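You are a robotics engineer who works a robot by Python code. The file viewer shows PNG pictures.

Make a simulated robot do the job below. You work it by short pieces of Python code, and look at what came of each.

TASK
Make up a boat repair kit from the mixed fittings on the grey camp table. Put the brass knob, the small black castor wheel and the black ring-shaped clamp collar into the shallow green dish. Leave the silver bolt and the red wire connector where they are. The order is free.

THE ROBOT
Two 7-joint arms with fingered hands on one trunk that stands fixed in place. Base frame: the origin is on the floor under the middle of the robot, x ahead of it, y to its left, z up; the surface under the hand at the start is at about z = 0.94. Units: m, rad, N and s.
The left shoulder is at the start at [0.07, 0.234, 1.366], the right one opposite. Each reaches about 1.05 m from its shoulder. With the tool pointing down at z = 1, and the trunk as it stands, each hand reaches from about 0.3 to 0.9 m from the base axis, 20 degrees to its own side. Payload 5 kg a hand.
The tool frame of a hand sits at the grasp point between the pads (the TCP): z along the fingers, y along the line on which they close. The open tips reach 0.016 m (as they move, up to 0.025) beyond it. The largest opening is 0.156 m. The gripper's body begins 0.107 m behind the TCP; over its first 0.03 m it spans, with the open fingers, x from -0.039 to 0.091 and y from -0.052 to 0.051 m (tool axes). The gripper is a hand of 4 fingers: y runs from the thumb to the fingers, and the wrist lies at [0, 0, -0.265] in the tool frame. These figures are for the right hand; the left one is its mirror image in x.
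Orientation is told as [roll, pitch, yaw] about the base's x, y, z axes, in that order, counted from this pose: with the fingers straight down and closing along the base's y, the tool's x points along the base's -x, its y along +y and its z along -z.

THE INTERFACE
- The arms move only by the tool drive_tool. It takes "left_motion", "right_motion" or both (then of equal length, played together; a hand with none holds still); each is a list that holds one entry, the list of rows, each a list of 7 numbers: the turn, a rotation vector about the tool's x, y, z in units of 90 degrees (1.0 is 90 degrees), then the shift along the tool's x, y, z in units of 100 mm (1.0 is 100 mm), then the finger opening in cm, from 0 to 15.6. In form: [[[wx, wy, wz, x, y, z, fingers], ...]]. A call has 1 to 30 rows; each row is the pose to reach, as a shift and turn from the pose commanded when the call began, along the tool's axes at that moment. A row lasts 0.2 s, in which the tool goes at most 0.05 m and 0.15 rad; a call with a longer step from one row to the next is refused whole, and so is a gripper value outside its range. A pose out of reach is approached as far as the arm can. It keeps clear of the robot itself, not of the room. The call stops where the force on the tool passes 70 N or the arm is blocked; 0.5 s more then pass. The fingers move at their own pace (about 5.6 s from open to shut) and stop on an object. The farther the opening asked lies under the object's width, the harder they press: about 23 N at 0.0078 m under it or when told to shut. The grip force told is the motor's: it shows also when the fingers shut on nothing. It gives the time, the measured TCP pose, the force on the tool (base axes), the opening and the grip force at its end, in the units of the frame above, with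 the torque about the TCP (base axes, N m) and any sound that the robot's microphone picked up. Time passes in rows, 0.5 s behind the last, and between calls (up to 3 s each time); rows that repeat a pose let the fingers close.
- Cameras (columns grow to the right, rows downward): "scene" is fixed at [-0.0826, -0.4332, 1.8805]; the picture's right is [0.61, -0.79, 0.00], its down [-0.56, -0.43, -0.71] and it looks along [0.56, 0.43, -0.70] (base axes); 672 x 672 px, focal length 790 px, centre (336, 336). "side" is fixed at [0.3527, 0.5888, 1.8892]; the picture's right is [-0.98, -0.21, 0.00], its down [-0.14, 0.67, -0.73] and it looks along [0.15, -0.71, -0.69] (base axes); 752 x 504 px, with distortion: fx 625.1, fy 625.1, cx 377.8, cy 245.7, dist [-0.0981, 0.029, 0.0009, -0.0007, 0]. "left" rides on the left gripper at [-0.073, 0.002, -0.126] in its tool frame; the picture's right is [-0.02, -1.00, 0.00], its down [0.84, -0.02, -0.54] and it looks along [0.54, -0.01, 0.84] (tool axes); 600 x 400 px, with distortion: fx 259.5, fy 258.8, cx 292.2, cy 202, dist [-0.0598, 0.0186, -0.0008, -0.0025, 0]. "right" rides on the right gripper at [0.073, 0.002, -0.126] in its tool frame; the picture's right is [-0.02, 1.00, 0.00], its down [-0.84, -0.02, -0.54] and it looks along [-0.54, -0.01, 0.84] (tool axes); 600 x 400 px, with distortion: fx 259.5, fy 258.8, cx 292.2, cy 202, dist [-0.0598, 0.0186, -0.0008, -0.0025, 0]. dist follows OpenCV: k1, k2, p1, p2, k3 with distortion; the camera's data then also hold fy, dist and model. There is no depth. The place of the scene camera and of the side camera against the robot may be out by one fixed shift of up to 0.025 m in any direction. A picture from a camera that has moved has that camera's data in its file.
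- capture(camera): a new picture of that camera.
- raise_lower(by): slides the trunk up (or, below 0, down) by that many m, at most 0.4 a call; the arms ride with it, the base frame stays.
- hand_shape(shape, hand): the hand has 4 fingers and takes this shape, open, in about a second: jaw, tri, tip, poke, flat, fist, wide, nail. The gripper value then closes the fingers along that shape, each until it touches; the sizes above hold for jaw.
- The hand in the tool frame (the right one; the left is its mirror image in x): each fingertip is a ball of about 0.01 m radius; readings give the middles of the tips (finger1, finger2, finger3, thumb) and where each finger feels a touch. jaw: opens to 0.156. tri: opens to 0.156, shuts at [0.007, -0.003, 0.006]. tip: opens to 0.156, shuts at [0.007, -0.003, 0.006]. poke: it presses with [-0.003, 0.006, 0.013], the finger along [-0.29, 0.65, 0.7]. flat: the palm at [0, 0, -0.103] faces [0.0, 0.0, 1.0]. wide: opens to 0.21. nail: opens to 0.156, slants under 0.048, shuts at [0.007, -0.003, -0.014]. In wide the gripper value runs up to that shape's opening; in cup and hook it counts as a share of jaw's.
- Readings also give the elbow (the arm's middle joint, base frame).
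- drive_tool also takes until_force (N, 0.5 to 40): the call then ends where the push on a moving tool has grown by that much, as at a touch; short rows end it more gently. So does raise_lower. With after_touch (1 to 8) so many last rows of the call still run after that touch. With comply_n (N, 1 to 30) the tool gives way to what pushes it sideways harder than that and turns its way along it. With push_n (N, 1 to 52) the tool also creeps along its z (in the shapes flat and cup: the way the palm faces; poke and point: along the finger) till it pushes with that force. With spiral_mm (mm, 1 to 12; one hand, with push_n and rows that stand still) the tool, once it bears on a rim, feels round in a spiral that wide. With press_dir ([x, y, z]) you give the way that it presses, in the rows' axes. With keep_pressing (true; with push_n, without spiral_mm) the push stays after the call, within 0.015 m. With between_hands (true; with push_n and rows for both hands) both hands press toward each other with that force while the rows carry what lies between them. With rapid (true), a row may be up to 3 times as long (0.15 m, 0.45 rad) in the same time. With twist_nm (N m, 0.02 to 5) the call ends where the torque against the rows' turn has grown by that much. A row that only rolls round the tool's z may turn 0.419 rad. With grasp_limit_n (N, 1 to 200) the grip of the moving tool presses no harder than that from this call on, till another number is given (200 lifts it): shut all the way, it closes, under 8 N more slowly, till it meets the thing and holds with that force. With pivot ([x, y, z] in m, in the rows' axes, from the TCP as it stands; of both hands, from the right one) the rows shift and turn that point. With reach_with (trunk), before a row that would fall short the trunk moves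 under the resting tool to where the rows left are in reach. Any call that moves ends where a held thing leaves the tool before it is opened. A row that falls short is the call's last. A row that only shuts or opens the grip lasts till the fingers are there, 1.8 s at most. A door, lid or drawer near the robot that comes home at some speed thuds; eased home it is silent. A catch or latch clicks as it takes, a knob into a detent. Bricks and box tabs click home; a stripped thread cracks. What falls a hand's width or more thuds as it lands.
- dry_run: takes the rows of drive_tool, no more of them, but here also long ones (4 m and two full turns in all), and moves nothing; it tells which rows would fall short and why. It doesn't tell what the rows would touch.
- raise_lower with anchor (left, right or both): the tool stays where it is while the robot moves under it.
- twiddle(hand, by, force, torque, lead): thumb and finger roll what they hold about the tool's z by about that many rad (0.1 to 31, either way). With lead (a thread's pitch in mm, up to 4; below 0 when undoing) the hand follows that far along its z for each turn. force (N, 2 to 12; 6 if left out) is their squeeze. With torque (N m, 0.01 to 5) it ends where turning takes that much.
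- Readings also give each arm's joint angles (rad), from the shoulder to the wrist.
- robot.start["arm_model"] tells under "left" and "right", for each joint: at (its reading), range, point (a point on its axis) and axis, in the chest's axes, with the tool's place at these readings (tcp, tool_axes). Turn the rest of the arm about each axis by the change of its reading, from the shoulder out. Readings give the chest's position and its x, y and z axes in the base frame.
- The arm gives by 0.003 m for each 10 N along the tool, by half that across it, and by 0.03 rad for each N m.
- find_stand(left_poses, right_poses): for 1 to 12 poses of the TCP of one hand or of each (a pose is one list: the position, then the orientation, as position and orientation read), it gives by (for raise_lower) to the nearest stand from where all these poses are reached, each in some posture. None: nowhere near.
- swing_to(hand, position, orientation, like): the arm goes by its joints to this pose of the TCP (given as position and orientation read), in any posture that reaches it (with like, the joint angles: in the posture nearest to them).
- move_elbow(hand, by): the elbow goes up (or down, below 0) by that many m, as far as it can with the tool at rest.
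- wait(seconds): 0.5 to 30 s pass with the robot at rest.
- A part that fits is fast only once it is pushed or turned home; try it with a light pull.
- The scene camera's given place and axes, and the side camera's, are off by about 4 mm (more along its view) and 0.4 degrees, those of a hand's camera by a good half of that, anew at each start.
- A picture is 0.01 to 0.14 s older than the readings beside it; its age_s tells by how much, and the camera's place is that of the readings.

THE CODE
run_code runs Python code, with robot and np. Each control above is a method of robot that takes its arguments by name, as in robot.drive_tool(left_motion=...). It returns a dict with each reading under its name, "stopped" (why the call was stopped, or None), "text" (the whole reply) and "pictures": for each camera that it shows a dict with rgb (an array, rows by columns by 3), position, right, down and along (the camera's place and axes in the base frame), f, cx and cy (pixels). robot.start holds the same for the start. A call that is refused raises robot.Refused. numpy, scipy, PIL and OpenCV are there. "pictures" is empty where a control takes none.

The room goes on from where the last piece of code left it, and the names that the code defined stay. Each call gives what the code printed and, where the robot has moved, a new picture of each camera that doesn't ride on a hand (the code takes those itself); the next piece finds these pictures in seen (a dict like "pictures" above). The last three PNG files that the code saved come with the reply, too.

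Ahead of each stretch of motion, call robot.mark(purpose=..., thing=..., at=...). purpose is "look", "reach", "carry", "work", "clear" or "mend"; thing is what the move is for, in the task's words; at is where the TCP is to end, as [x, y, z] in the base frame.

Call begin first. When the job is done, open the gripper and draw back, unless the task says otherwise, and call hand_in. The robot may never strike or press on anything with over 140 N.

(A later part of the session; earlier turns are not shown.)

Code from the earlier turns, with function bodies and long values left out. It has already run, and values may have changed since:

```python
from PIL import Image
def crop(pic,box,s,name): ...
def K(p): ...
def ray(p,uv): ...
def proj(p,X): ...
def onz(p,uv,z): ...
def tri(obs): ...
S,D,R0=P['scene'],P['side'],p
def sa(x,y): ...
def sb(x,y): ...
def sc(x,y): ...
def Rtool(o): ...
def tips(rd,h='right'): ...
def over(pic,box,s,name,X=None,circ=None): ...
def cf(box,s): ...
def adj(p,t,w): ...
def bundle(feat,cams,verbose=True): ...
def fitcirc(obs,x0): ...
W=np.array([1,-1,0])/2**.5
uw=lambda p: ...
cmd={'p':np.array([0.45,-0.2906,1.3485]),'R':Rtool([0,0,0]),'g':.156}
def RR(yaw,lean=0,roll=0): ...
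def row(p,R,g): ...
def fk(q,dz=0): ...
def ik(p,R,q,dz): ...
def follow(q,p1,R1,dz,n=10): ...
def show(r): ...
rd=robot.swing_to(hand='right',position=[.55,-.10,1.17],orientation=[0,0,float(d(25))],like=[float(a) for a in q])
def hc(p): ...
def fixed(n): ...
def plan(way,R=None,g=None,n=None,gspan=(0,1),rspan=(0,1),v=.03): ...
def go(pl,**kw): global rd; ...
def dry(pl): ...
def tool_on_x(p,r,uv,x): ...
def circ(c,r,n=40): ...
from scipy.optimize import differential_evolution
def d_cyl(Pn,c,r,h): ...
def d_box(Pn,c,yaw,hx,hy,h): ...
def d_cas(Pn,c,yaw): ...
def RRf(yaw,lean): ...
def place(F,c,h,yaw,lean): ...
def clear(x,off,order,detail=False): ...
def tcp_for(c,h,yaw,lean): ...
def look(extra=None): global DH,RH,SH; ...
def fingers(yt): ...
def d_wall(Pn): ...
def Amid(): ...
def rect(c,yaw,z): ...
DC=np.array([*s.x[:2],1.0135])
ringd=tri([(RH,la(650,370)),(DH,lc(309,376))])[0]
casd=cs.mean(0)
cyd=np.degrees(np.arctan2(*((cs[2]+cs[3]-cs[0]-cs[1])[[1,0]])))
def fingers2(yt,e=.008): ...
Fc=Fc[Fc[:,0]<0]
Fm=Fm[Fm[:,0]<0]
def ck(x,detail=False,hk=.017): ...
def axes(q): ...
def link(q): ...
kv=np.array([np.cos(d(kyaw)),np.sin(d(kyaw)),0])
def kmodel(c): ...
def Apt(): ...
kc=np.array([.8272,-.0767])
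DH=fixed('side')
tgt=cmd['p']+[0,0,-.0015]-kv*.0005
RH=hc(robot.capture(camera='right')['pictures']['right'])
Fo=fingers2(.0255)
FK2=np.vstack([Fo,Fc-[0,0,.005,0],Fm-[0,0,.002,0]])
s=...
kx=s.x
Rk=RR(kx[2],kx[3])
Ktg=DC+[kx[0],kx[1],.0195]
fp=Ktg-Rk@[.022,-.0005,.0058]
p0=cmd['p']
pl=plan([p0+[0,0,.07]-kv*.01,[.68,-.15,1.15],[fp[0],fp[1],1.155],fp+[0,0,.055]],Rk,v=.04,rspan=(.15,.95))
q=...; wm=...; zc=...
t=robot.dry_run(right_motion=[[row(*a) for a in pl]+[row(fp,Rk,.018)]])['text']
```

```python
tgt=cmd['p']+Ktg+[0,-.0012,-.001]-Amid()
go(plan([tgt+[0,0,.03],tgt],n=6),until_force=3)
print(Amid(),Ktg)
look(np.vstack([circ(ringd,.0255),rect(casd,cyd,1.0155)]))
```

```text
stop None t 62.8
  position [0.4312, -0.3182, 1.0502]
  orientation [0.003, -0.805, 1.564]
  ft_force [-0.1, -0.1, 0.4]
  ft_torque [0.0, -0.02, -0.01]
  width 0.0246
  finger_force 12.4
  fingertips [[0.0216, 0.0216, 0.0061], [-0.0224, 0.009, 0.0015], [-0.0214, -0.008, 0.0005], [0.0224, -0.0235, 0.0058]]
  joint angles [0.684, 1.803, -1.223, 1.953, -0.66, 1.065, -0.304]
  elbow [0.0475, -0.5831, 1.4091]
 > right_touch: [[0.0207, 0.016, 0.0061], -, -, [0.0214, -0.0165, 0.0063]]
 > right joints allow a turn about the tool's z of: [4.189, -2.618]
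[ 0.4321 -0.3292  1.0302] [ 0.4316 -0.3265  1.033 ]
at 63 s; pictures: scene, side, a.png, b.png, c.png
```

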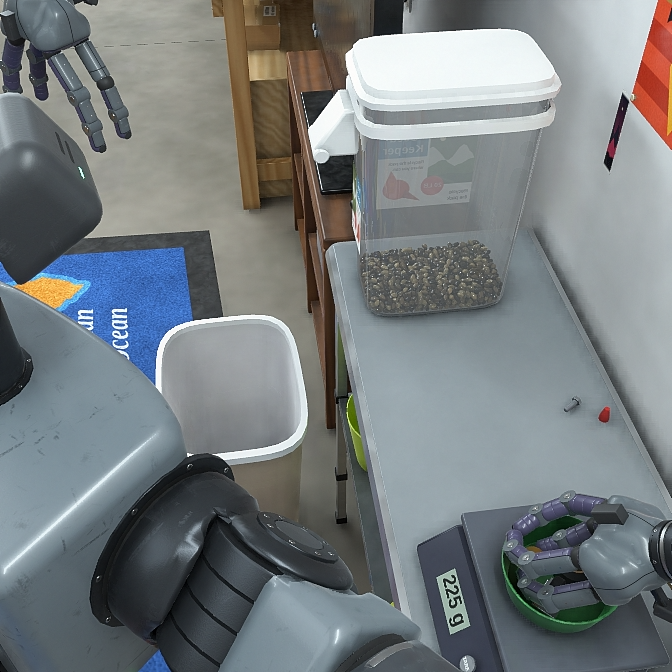

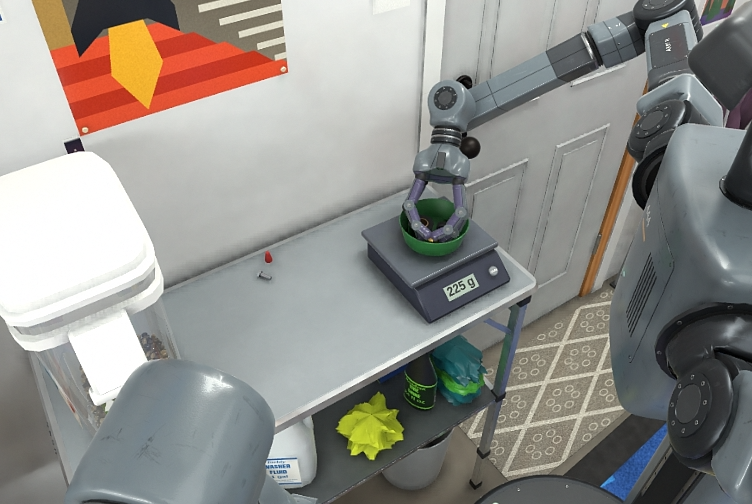

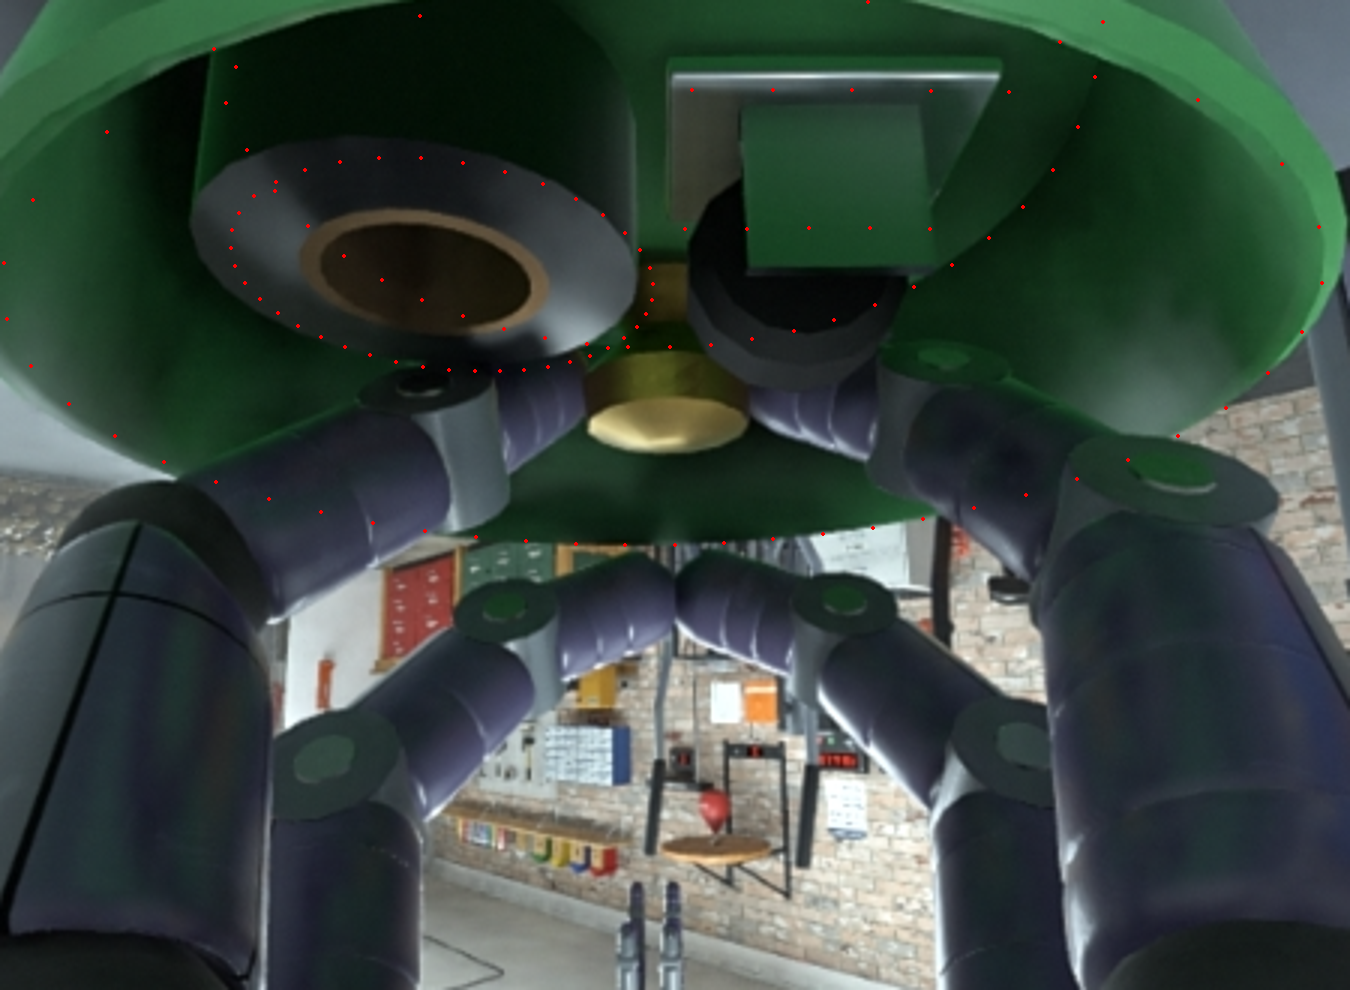

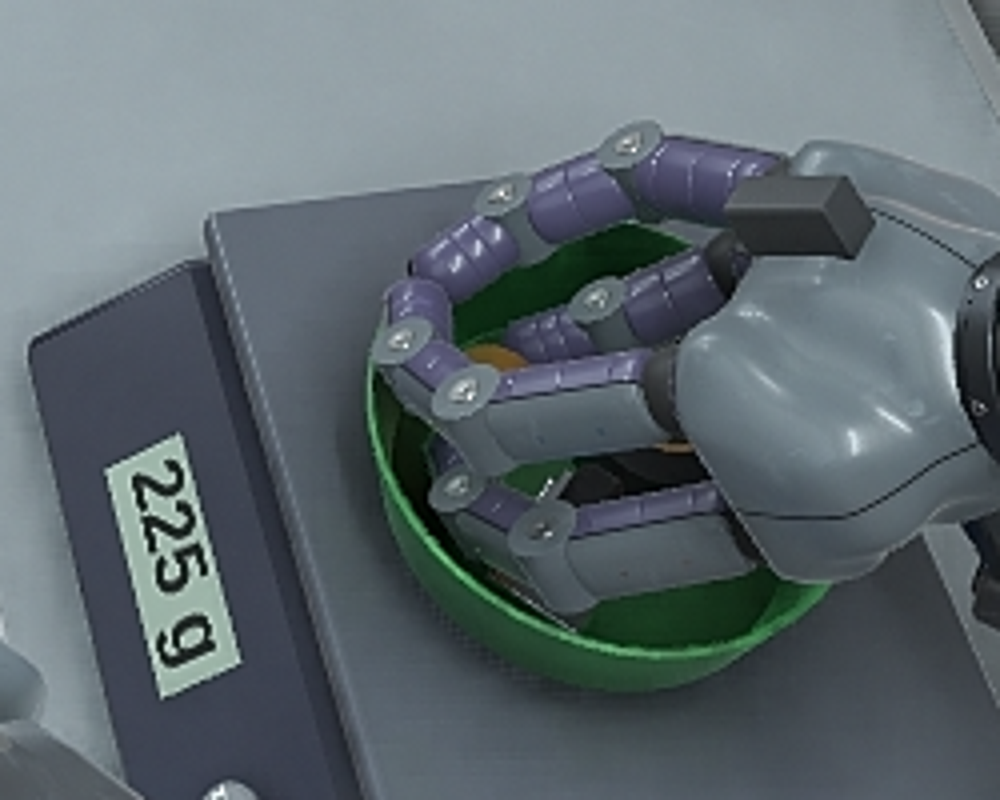

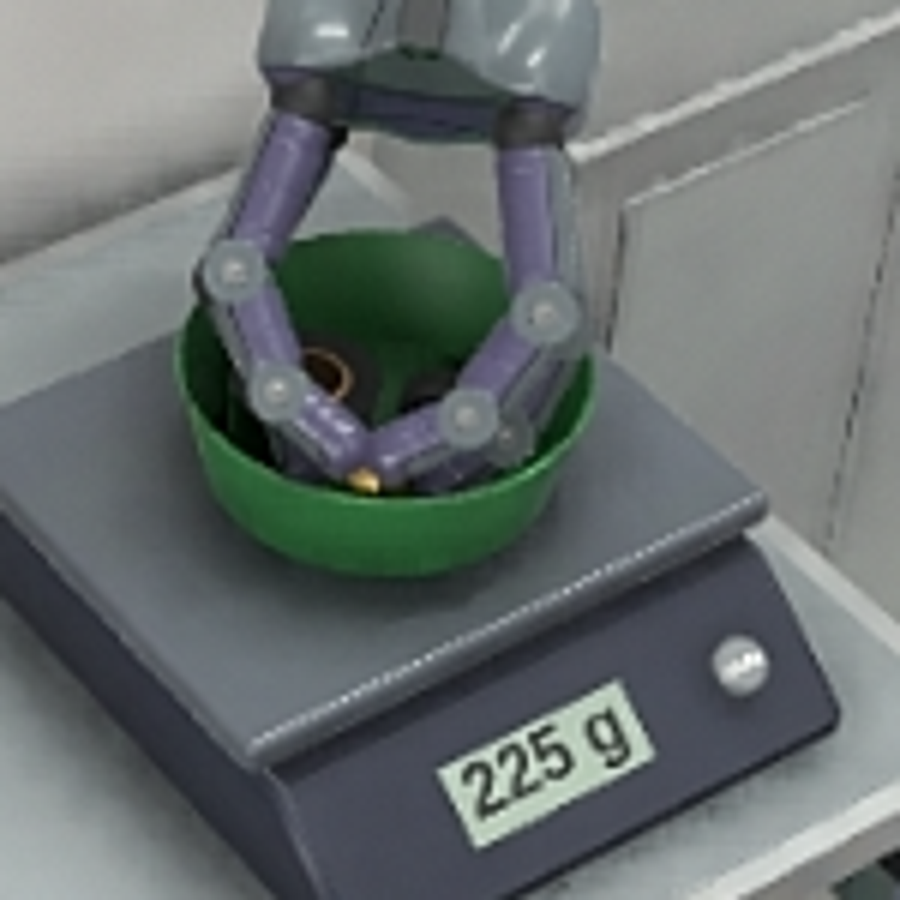

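```python
endp=np.array([.45,-.27,1.2])
robot.mark(purpose='clear',thing='brass knob',at=endp.tolist())
go([(cmd['p'],cmd['R'],.0355)])
look(np.vstack([circ(ringd,.0255),rect(casd,cyd,1.0155)]))
```

```text
stop None t 64.4
  position [0.431, -0.3187, 1.0499]
  orientation [0.003, -0.805, 1.566]
  ft_force [0.2, -0.9, 0.8]
  ft_torque [-0.02, -0.02, -0.01]
  width 0.0343
  finger_force 0.2
  fingertips [[0.0225, 0.0272, 0.0052], [-0.0219, 0.0133, 0.0014], [-0.0212, -0.0133, 0.0], [0.022, -0.028, 0.0057]]
  joint angles [0.682, 1.801, -1.223, 1.951, -0.661, 1.063, -0.304]
  elbow [0.0475, -0.5831, 1.4091]
 > right_mean force: [0.08, 0.24, 0.23]
 > right_touch: [[0.0214, 0.0548, -0.0081], -, -, [0.0304, -0.0333, -0.0083]]
 > right joints allow a turn about the tool's z of: [4.189, -2.618]
at 64 s; pictures: scene, side, a.png, b.png, c.png
```

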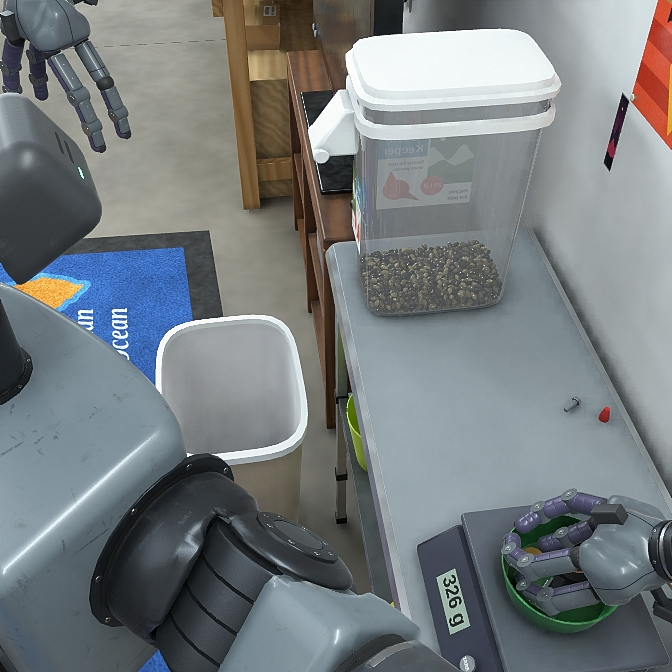

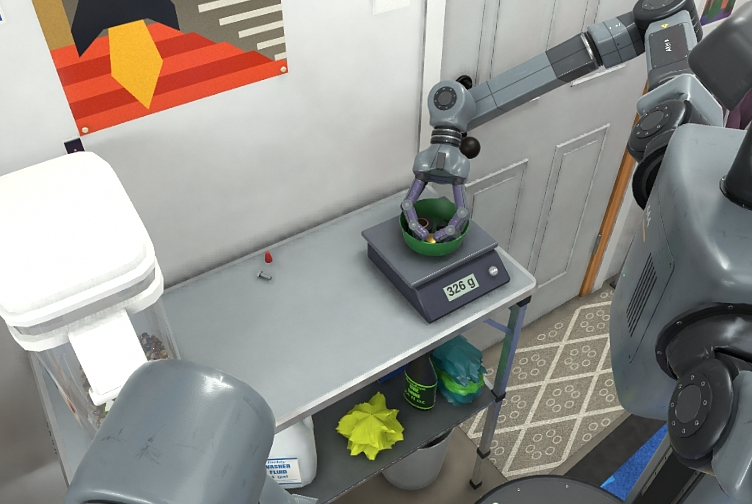

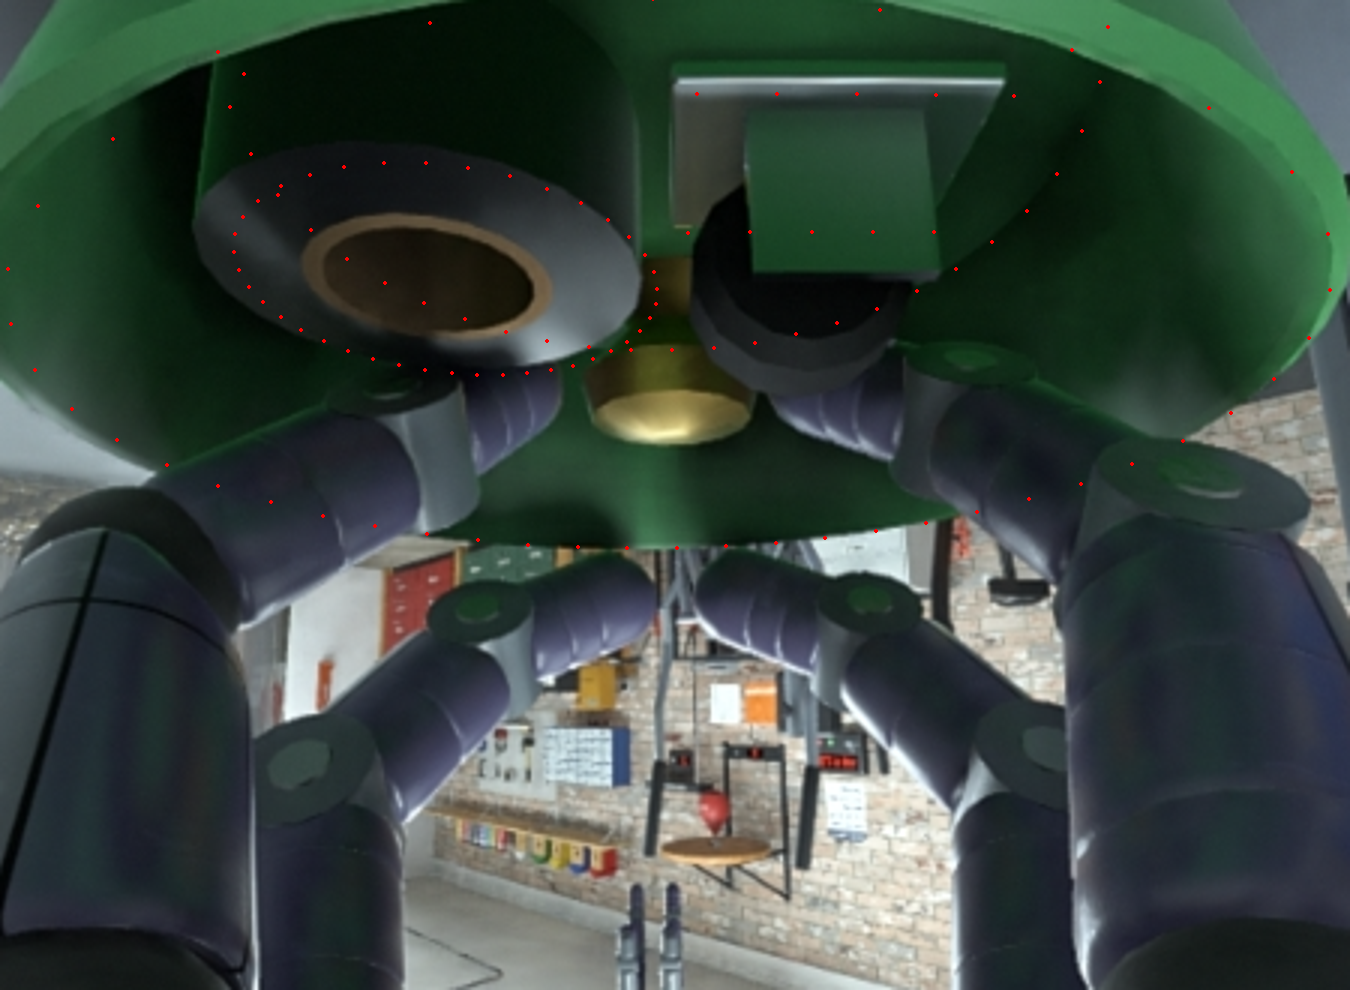

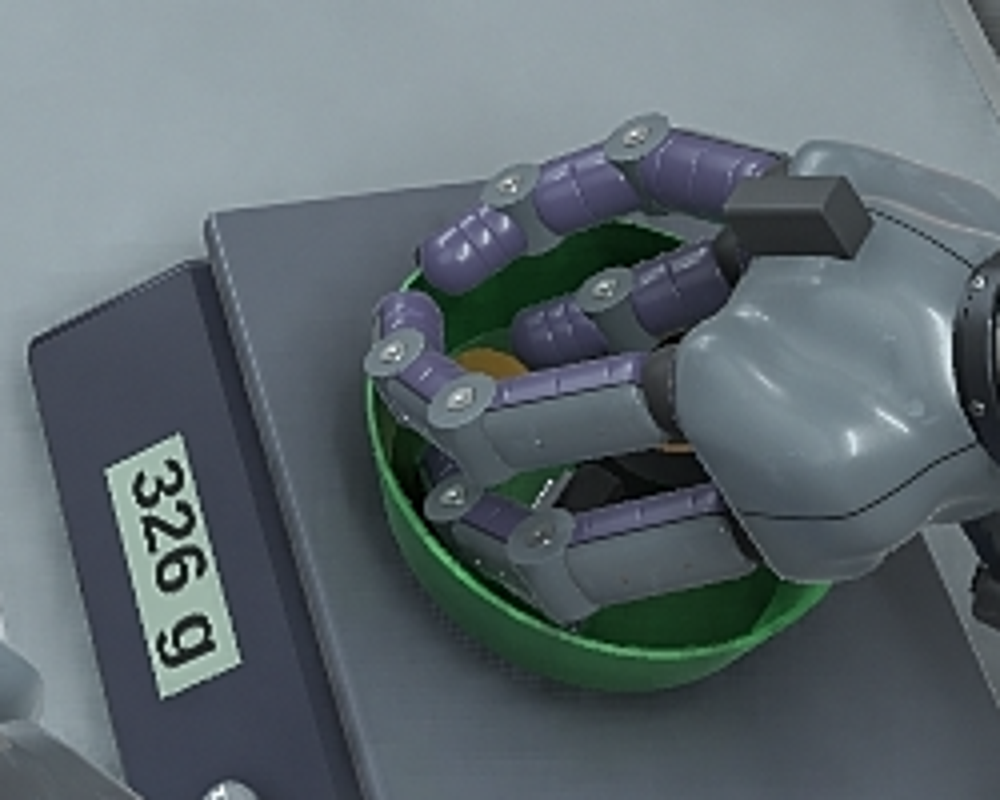

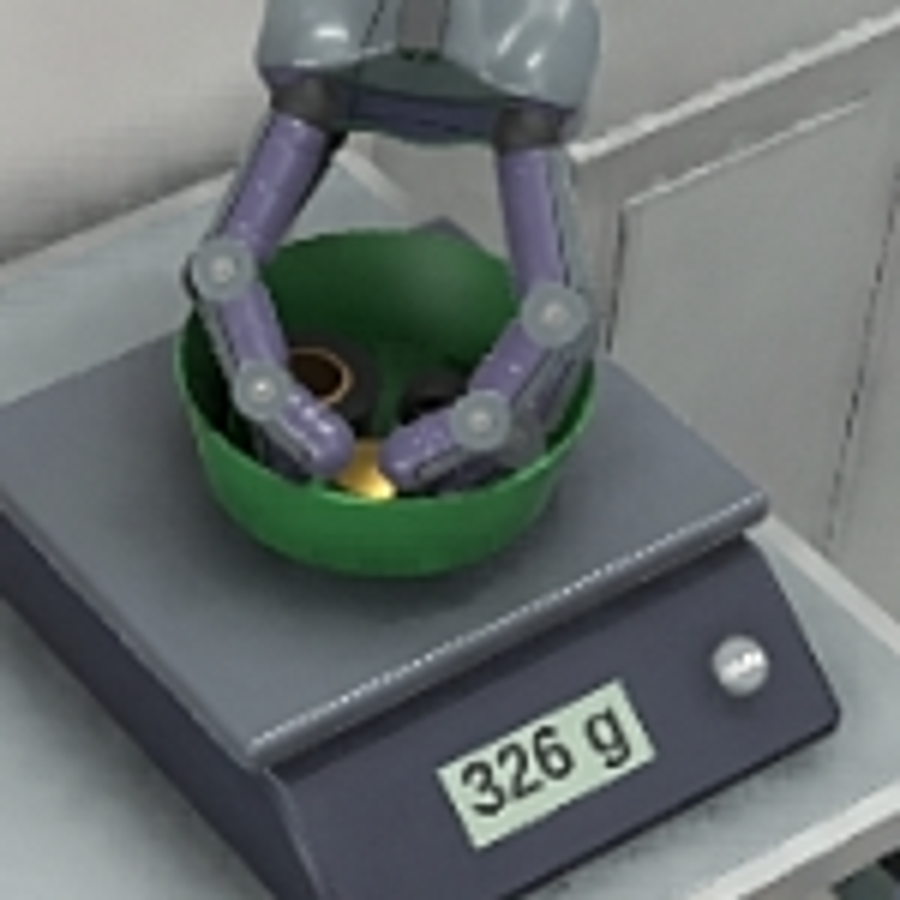

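```python
p0=cmd['p'];endp=np.array([.47,-.22,1.22])
pl=plan([p0+[0,0,.06],p0+[0,0,.13],endp],RR(70,32),.08,n=18,gspan=(.45,1),rspan=(.28,1))
print([round(a[0][2]-p0[2],3) for a in pl])
t=robot.dry_run(right_motion=[[row(*a) for a in pl]])['text'];print(t);assert t.startswith('every')
robot.mark(purpose='clear',thing='brass knob',at=endp.tolist())
go(pl)
SH=fixed('scene');DH=fixed('side')
over(SH,(410,470,660,660),5,'a.png',circ([.4386,-.361,1.0545],.0689))
over(DH,(350,180,530,330),6,'b.png')
a=np.hstack([S['rgb'][10:440,300:630],SH['rgb'][10:440,300:630]]);Image.fromarray(a).resize((1320,860),Image.BICUBIC).save('c.png')
```

```text
[np.float64(0.002), np.float64(0.008), np.float64(0.017), np.float64(0.029), np.float64(0.043), np.float64(0.059), np.float64(0.077), np.float64(0.096), np.float64(0.113), np.float64(0.126), np.float64(0.137), np.float64(0.145), np.float64(0.152), np.float64(0.158), np.float64(0.163), np.float64(0.166), np.float64(0.168), np.float64(0.169)]
every row is in reach
right fingertips at the last pose, as now bent (base frame): [[0.439, -0.225, 1.203], [0.464, -0.197, 1.229], [0.489, -0.206, 1.23], [0.491, -0.244, 1.203]]
stop None t 68.4
  position [0.4702, -0.2201, 1.2197]
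  orientation [0.001, -0.558, 1.219]
  ft_force [-0.1, 0.1, -0.5]
  ft_torque [0.0, -0.04, 0.02]
  width 0.0794
  finger_force 0.1
  fingertips [[0.0223, 0.049, 0.0055], [-0.0223, 0.0503, 0.0057], [-0.0226, -0.0487, 0.0071], [0.0223, -0.0505, 0.0063]]
  joint angles [0.658, 1.738, -0.576, 2.196, -1.037, 1.147, 0.794]
  elbow [0.0675, -0.58, 1.4138]
 > right joints allow a turn about the tool's z of: [2.967, -3.665]
at 68 s; pictures: scene, side, a.png, b.png, c.png
```

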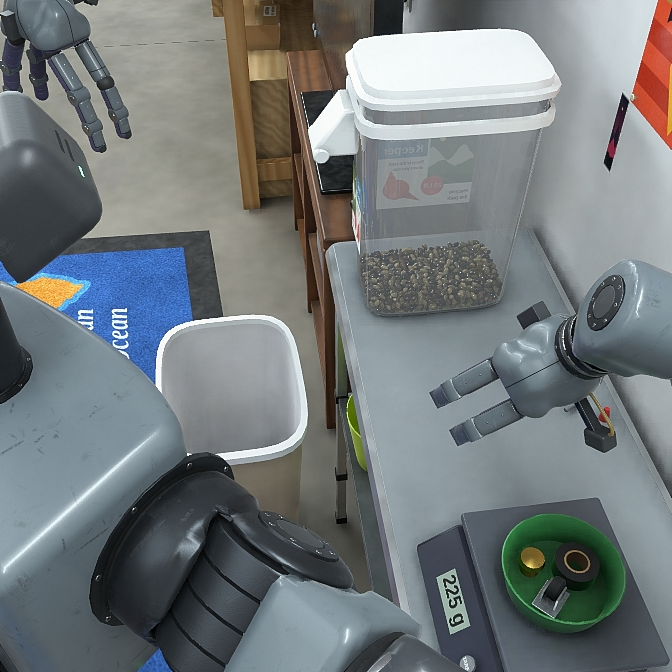

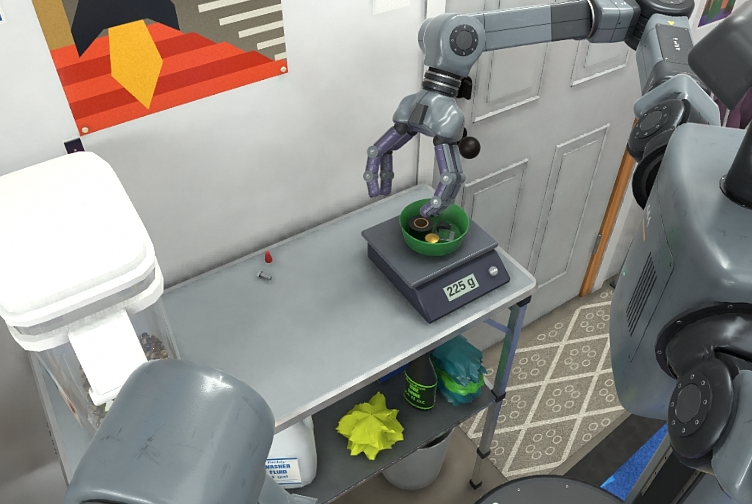

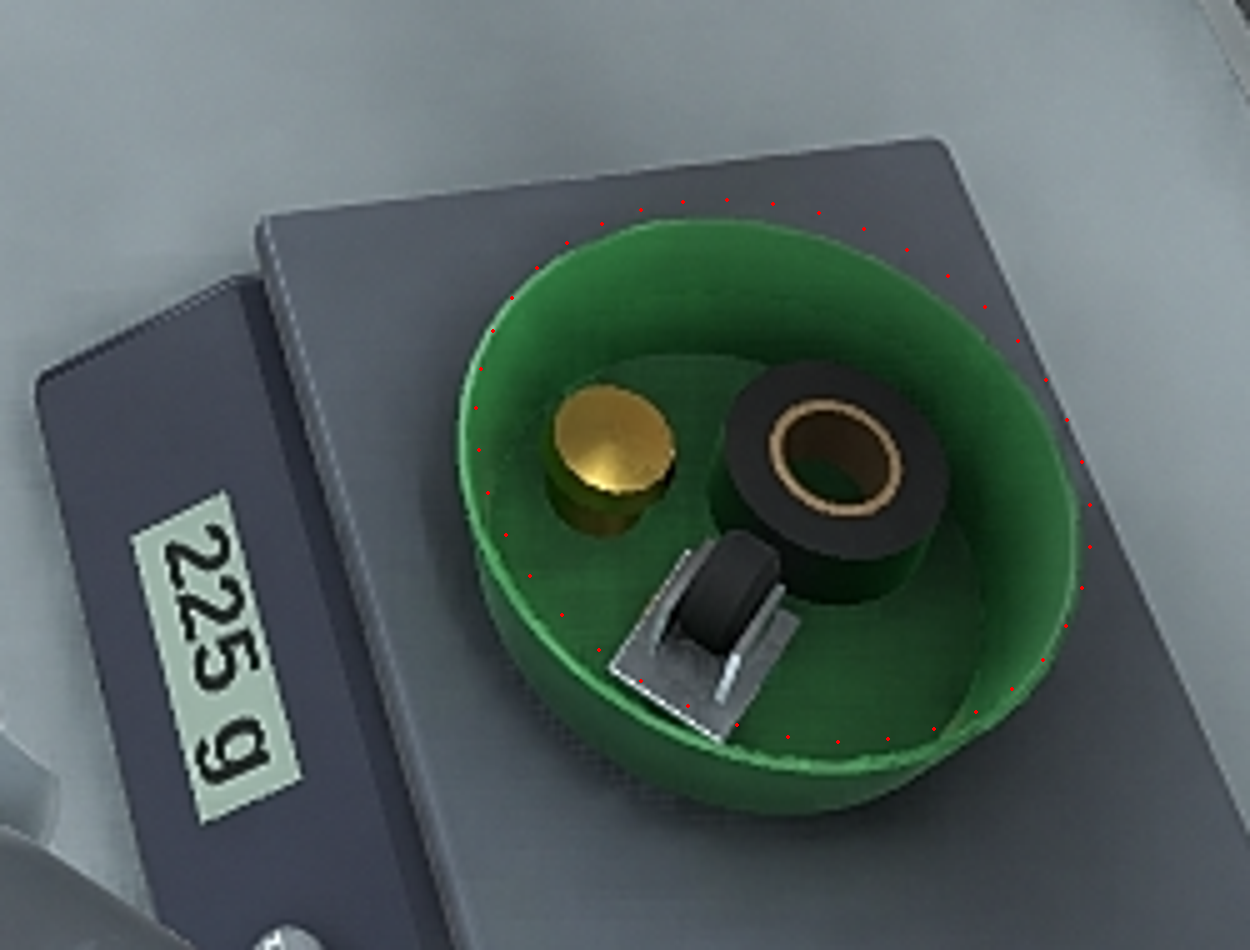

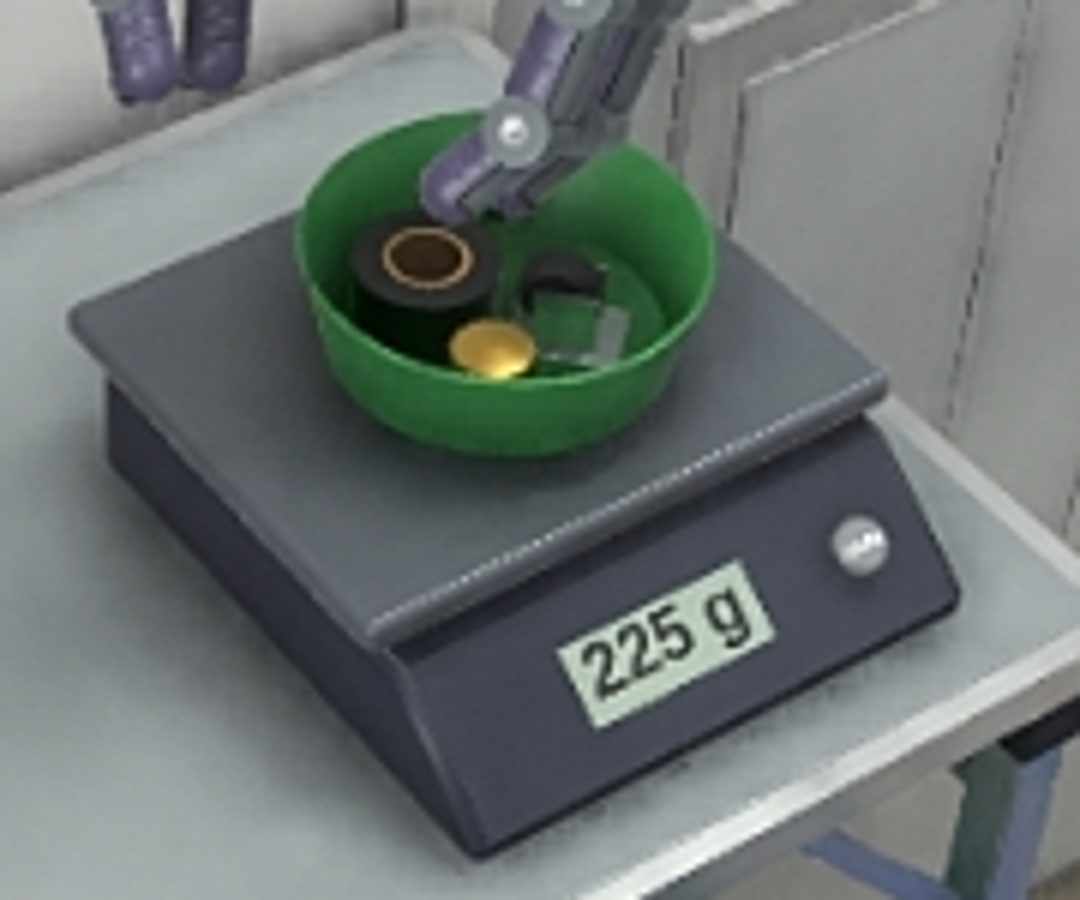

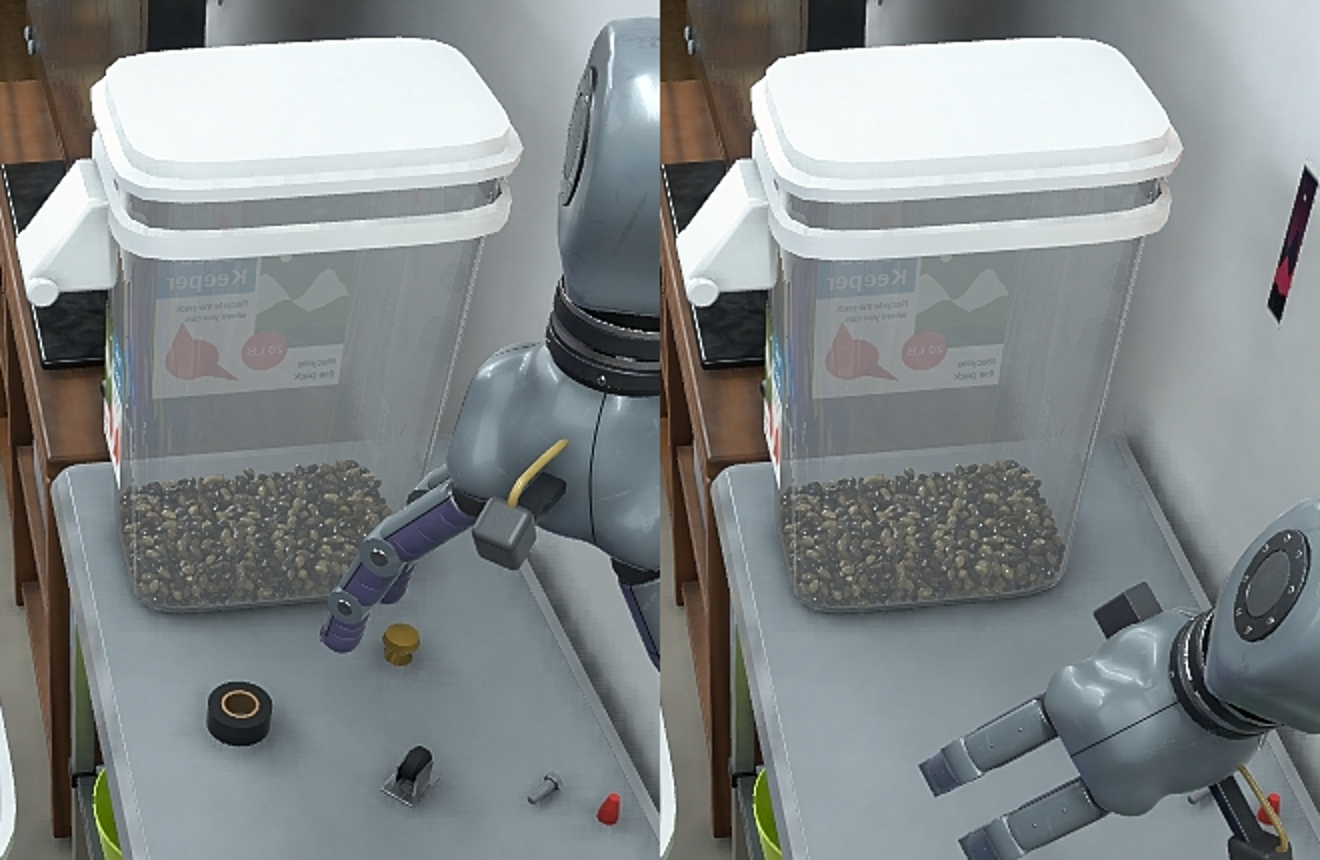

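Request:
hand_in()

```text
Handed in.
```

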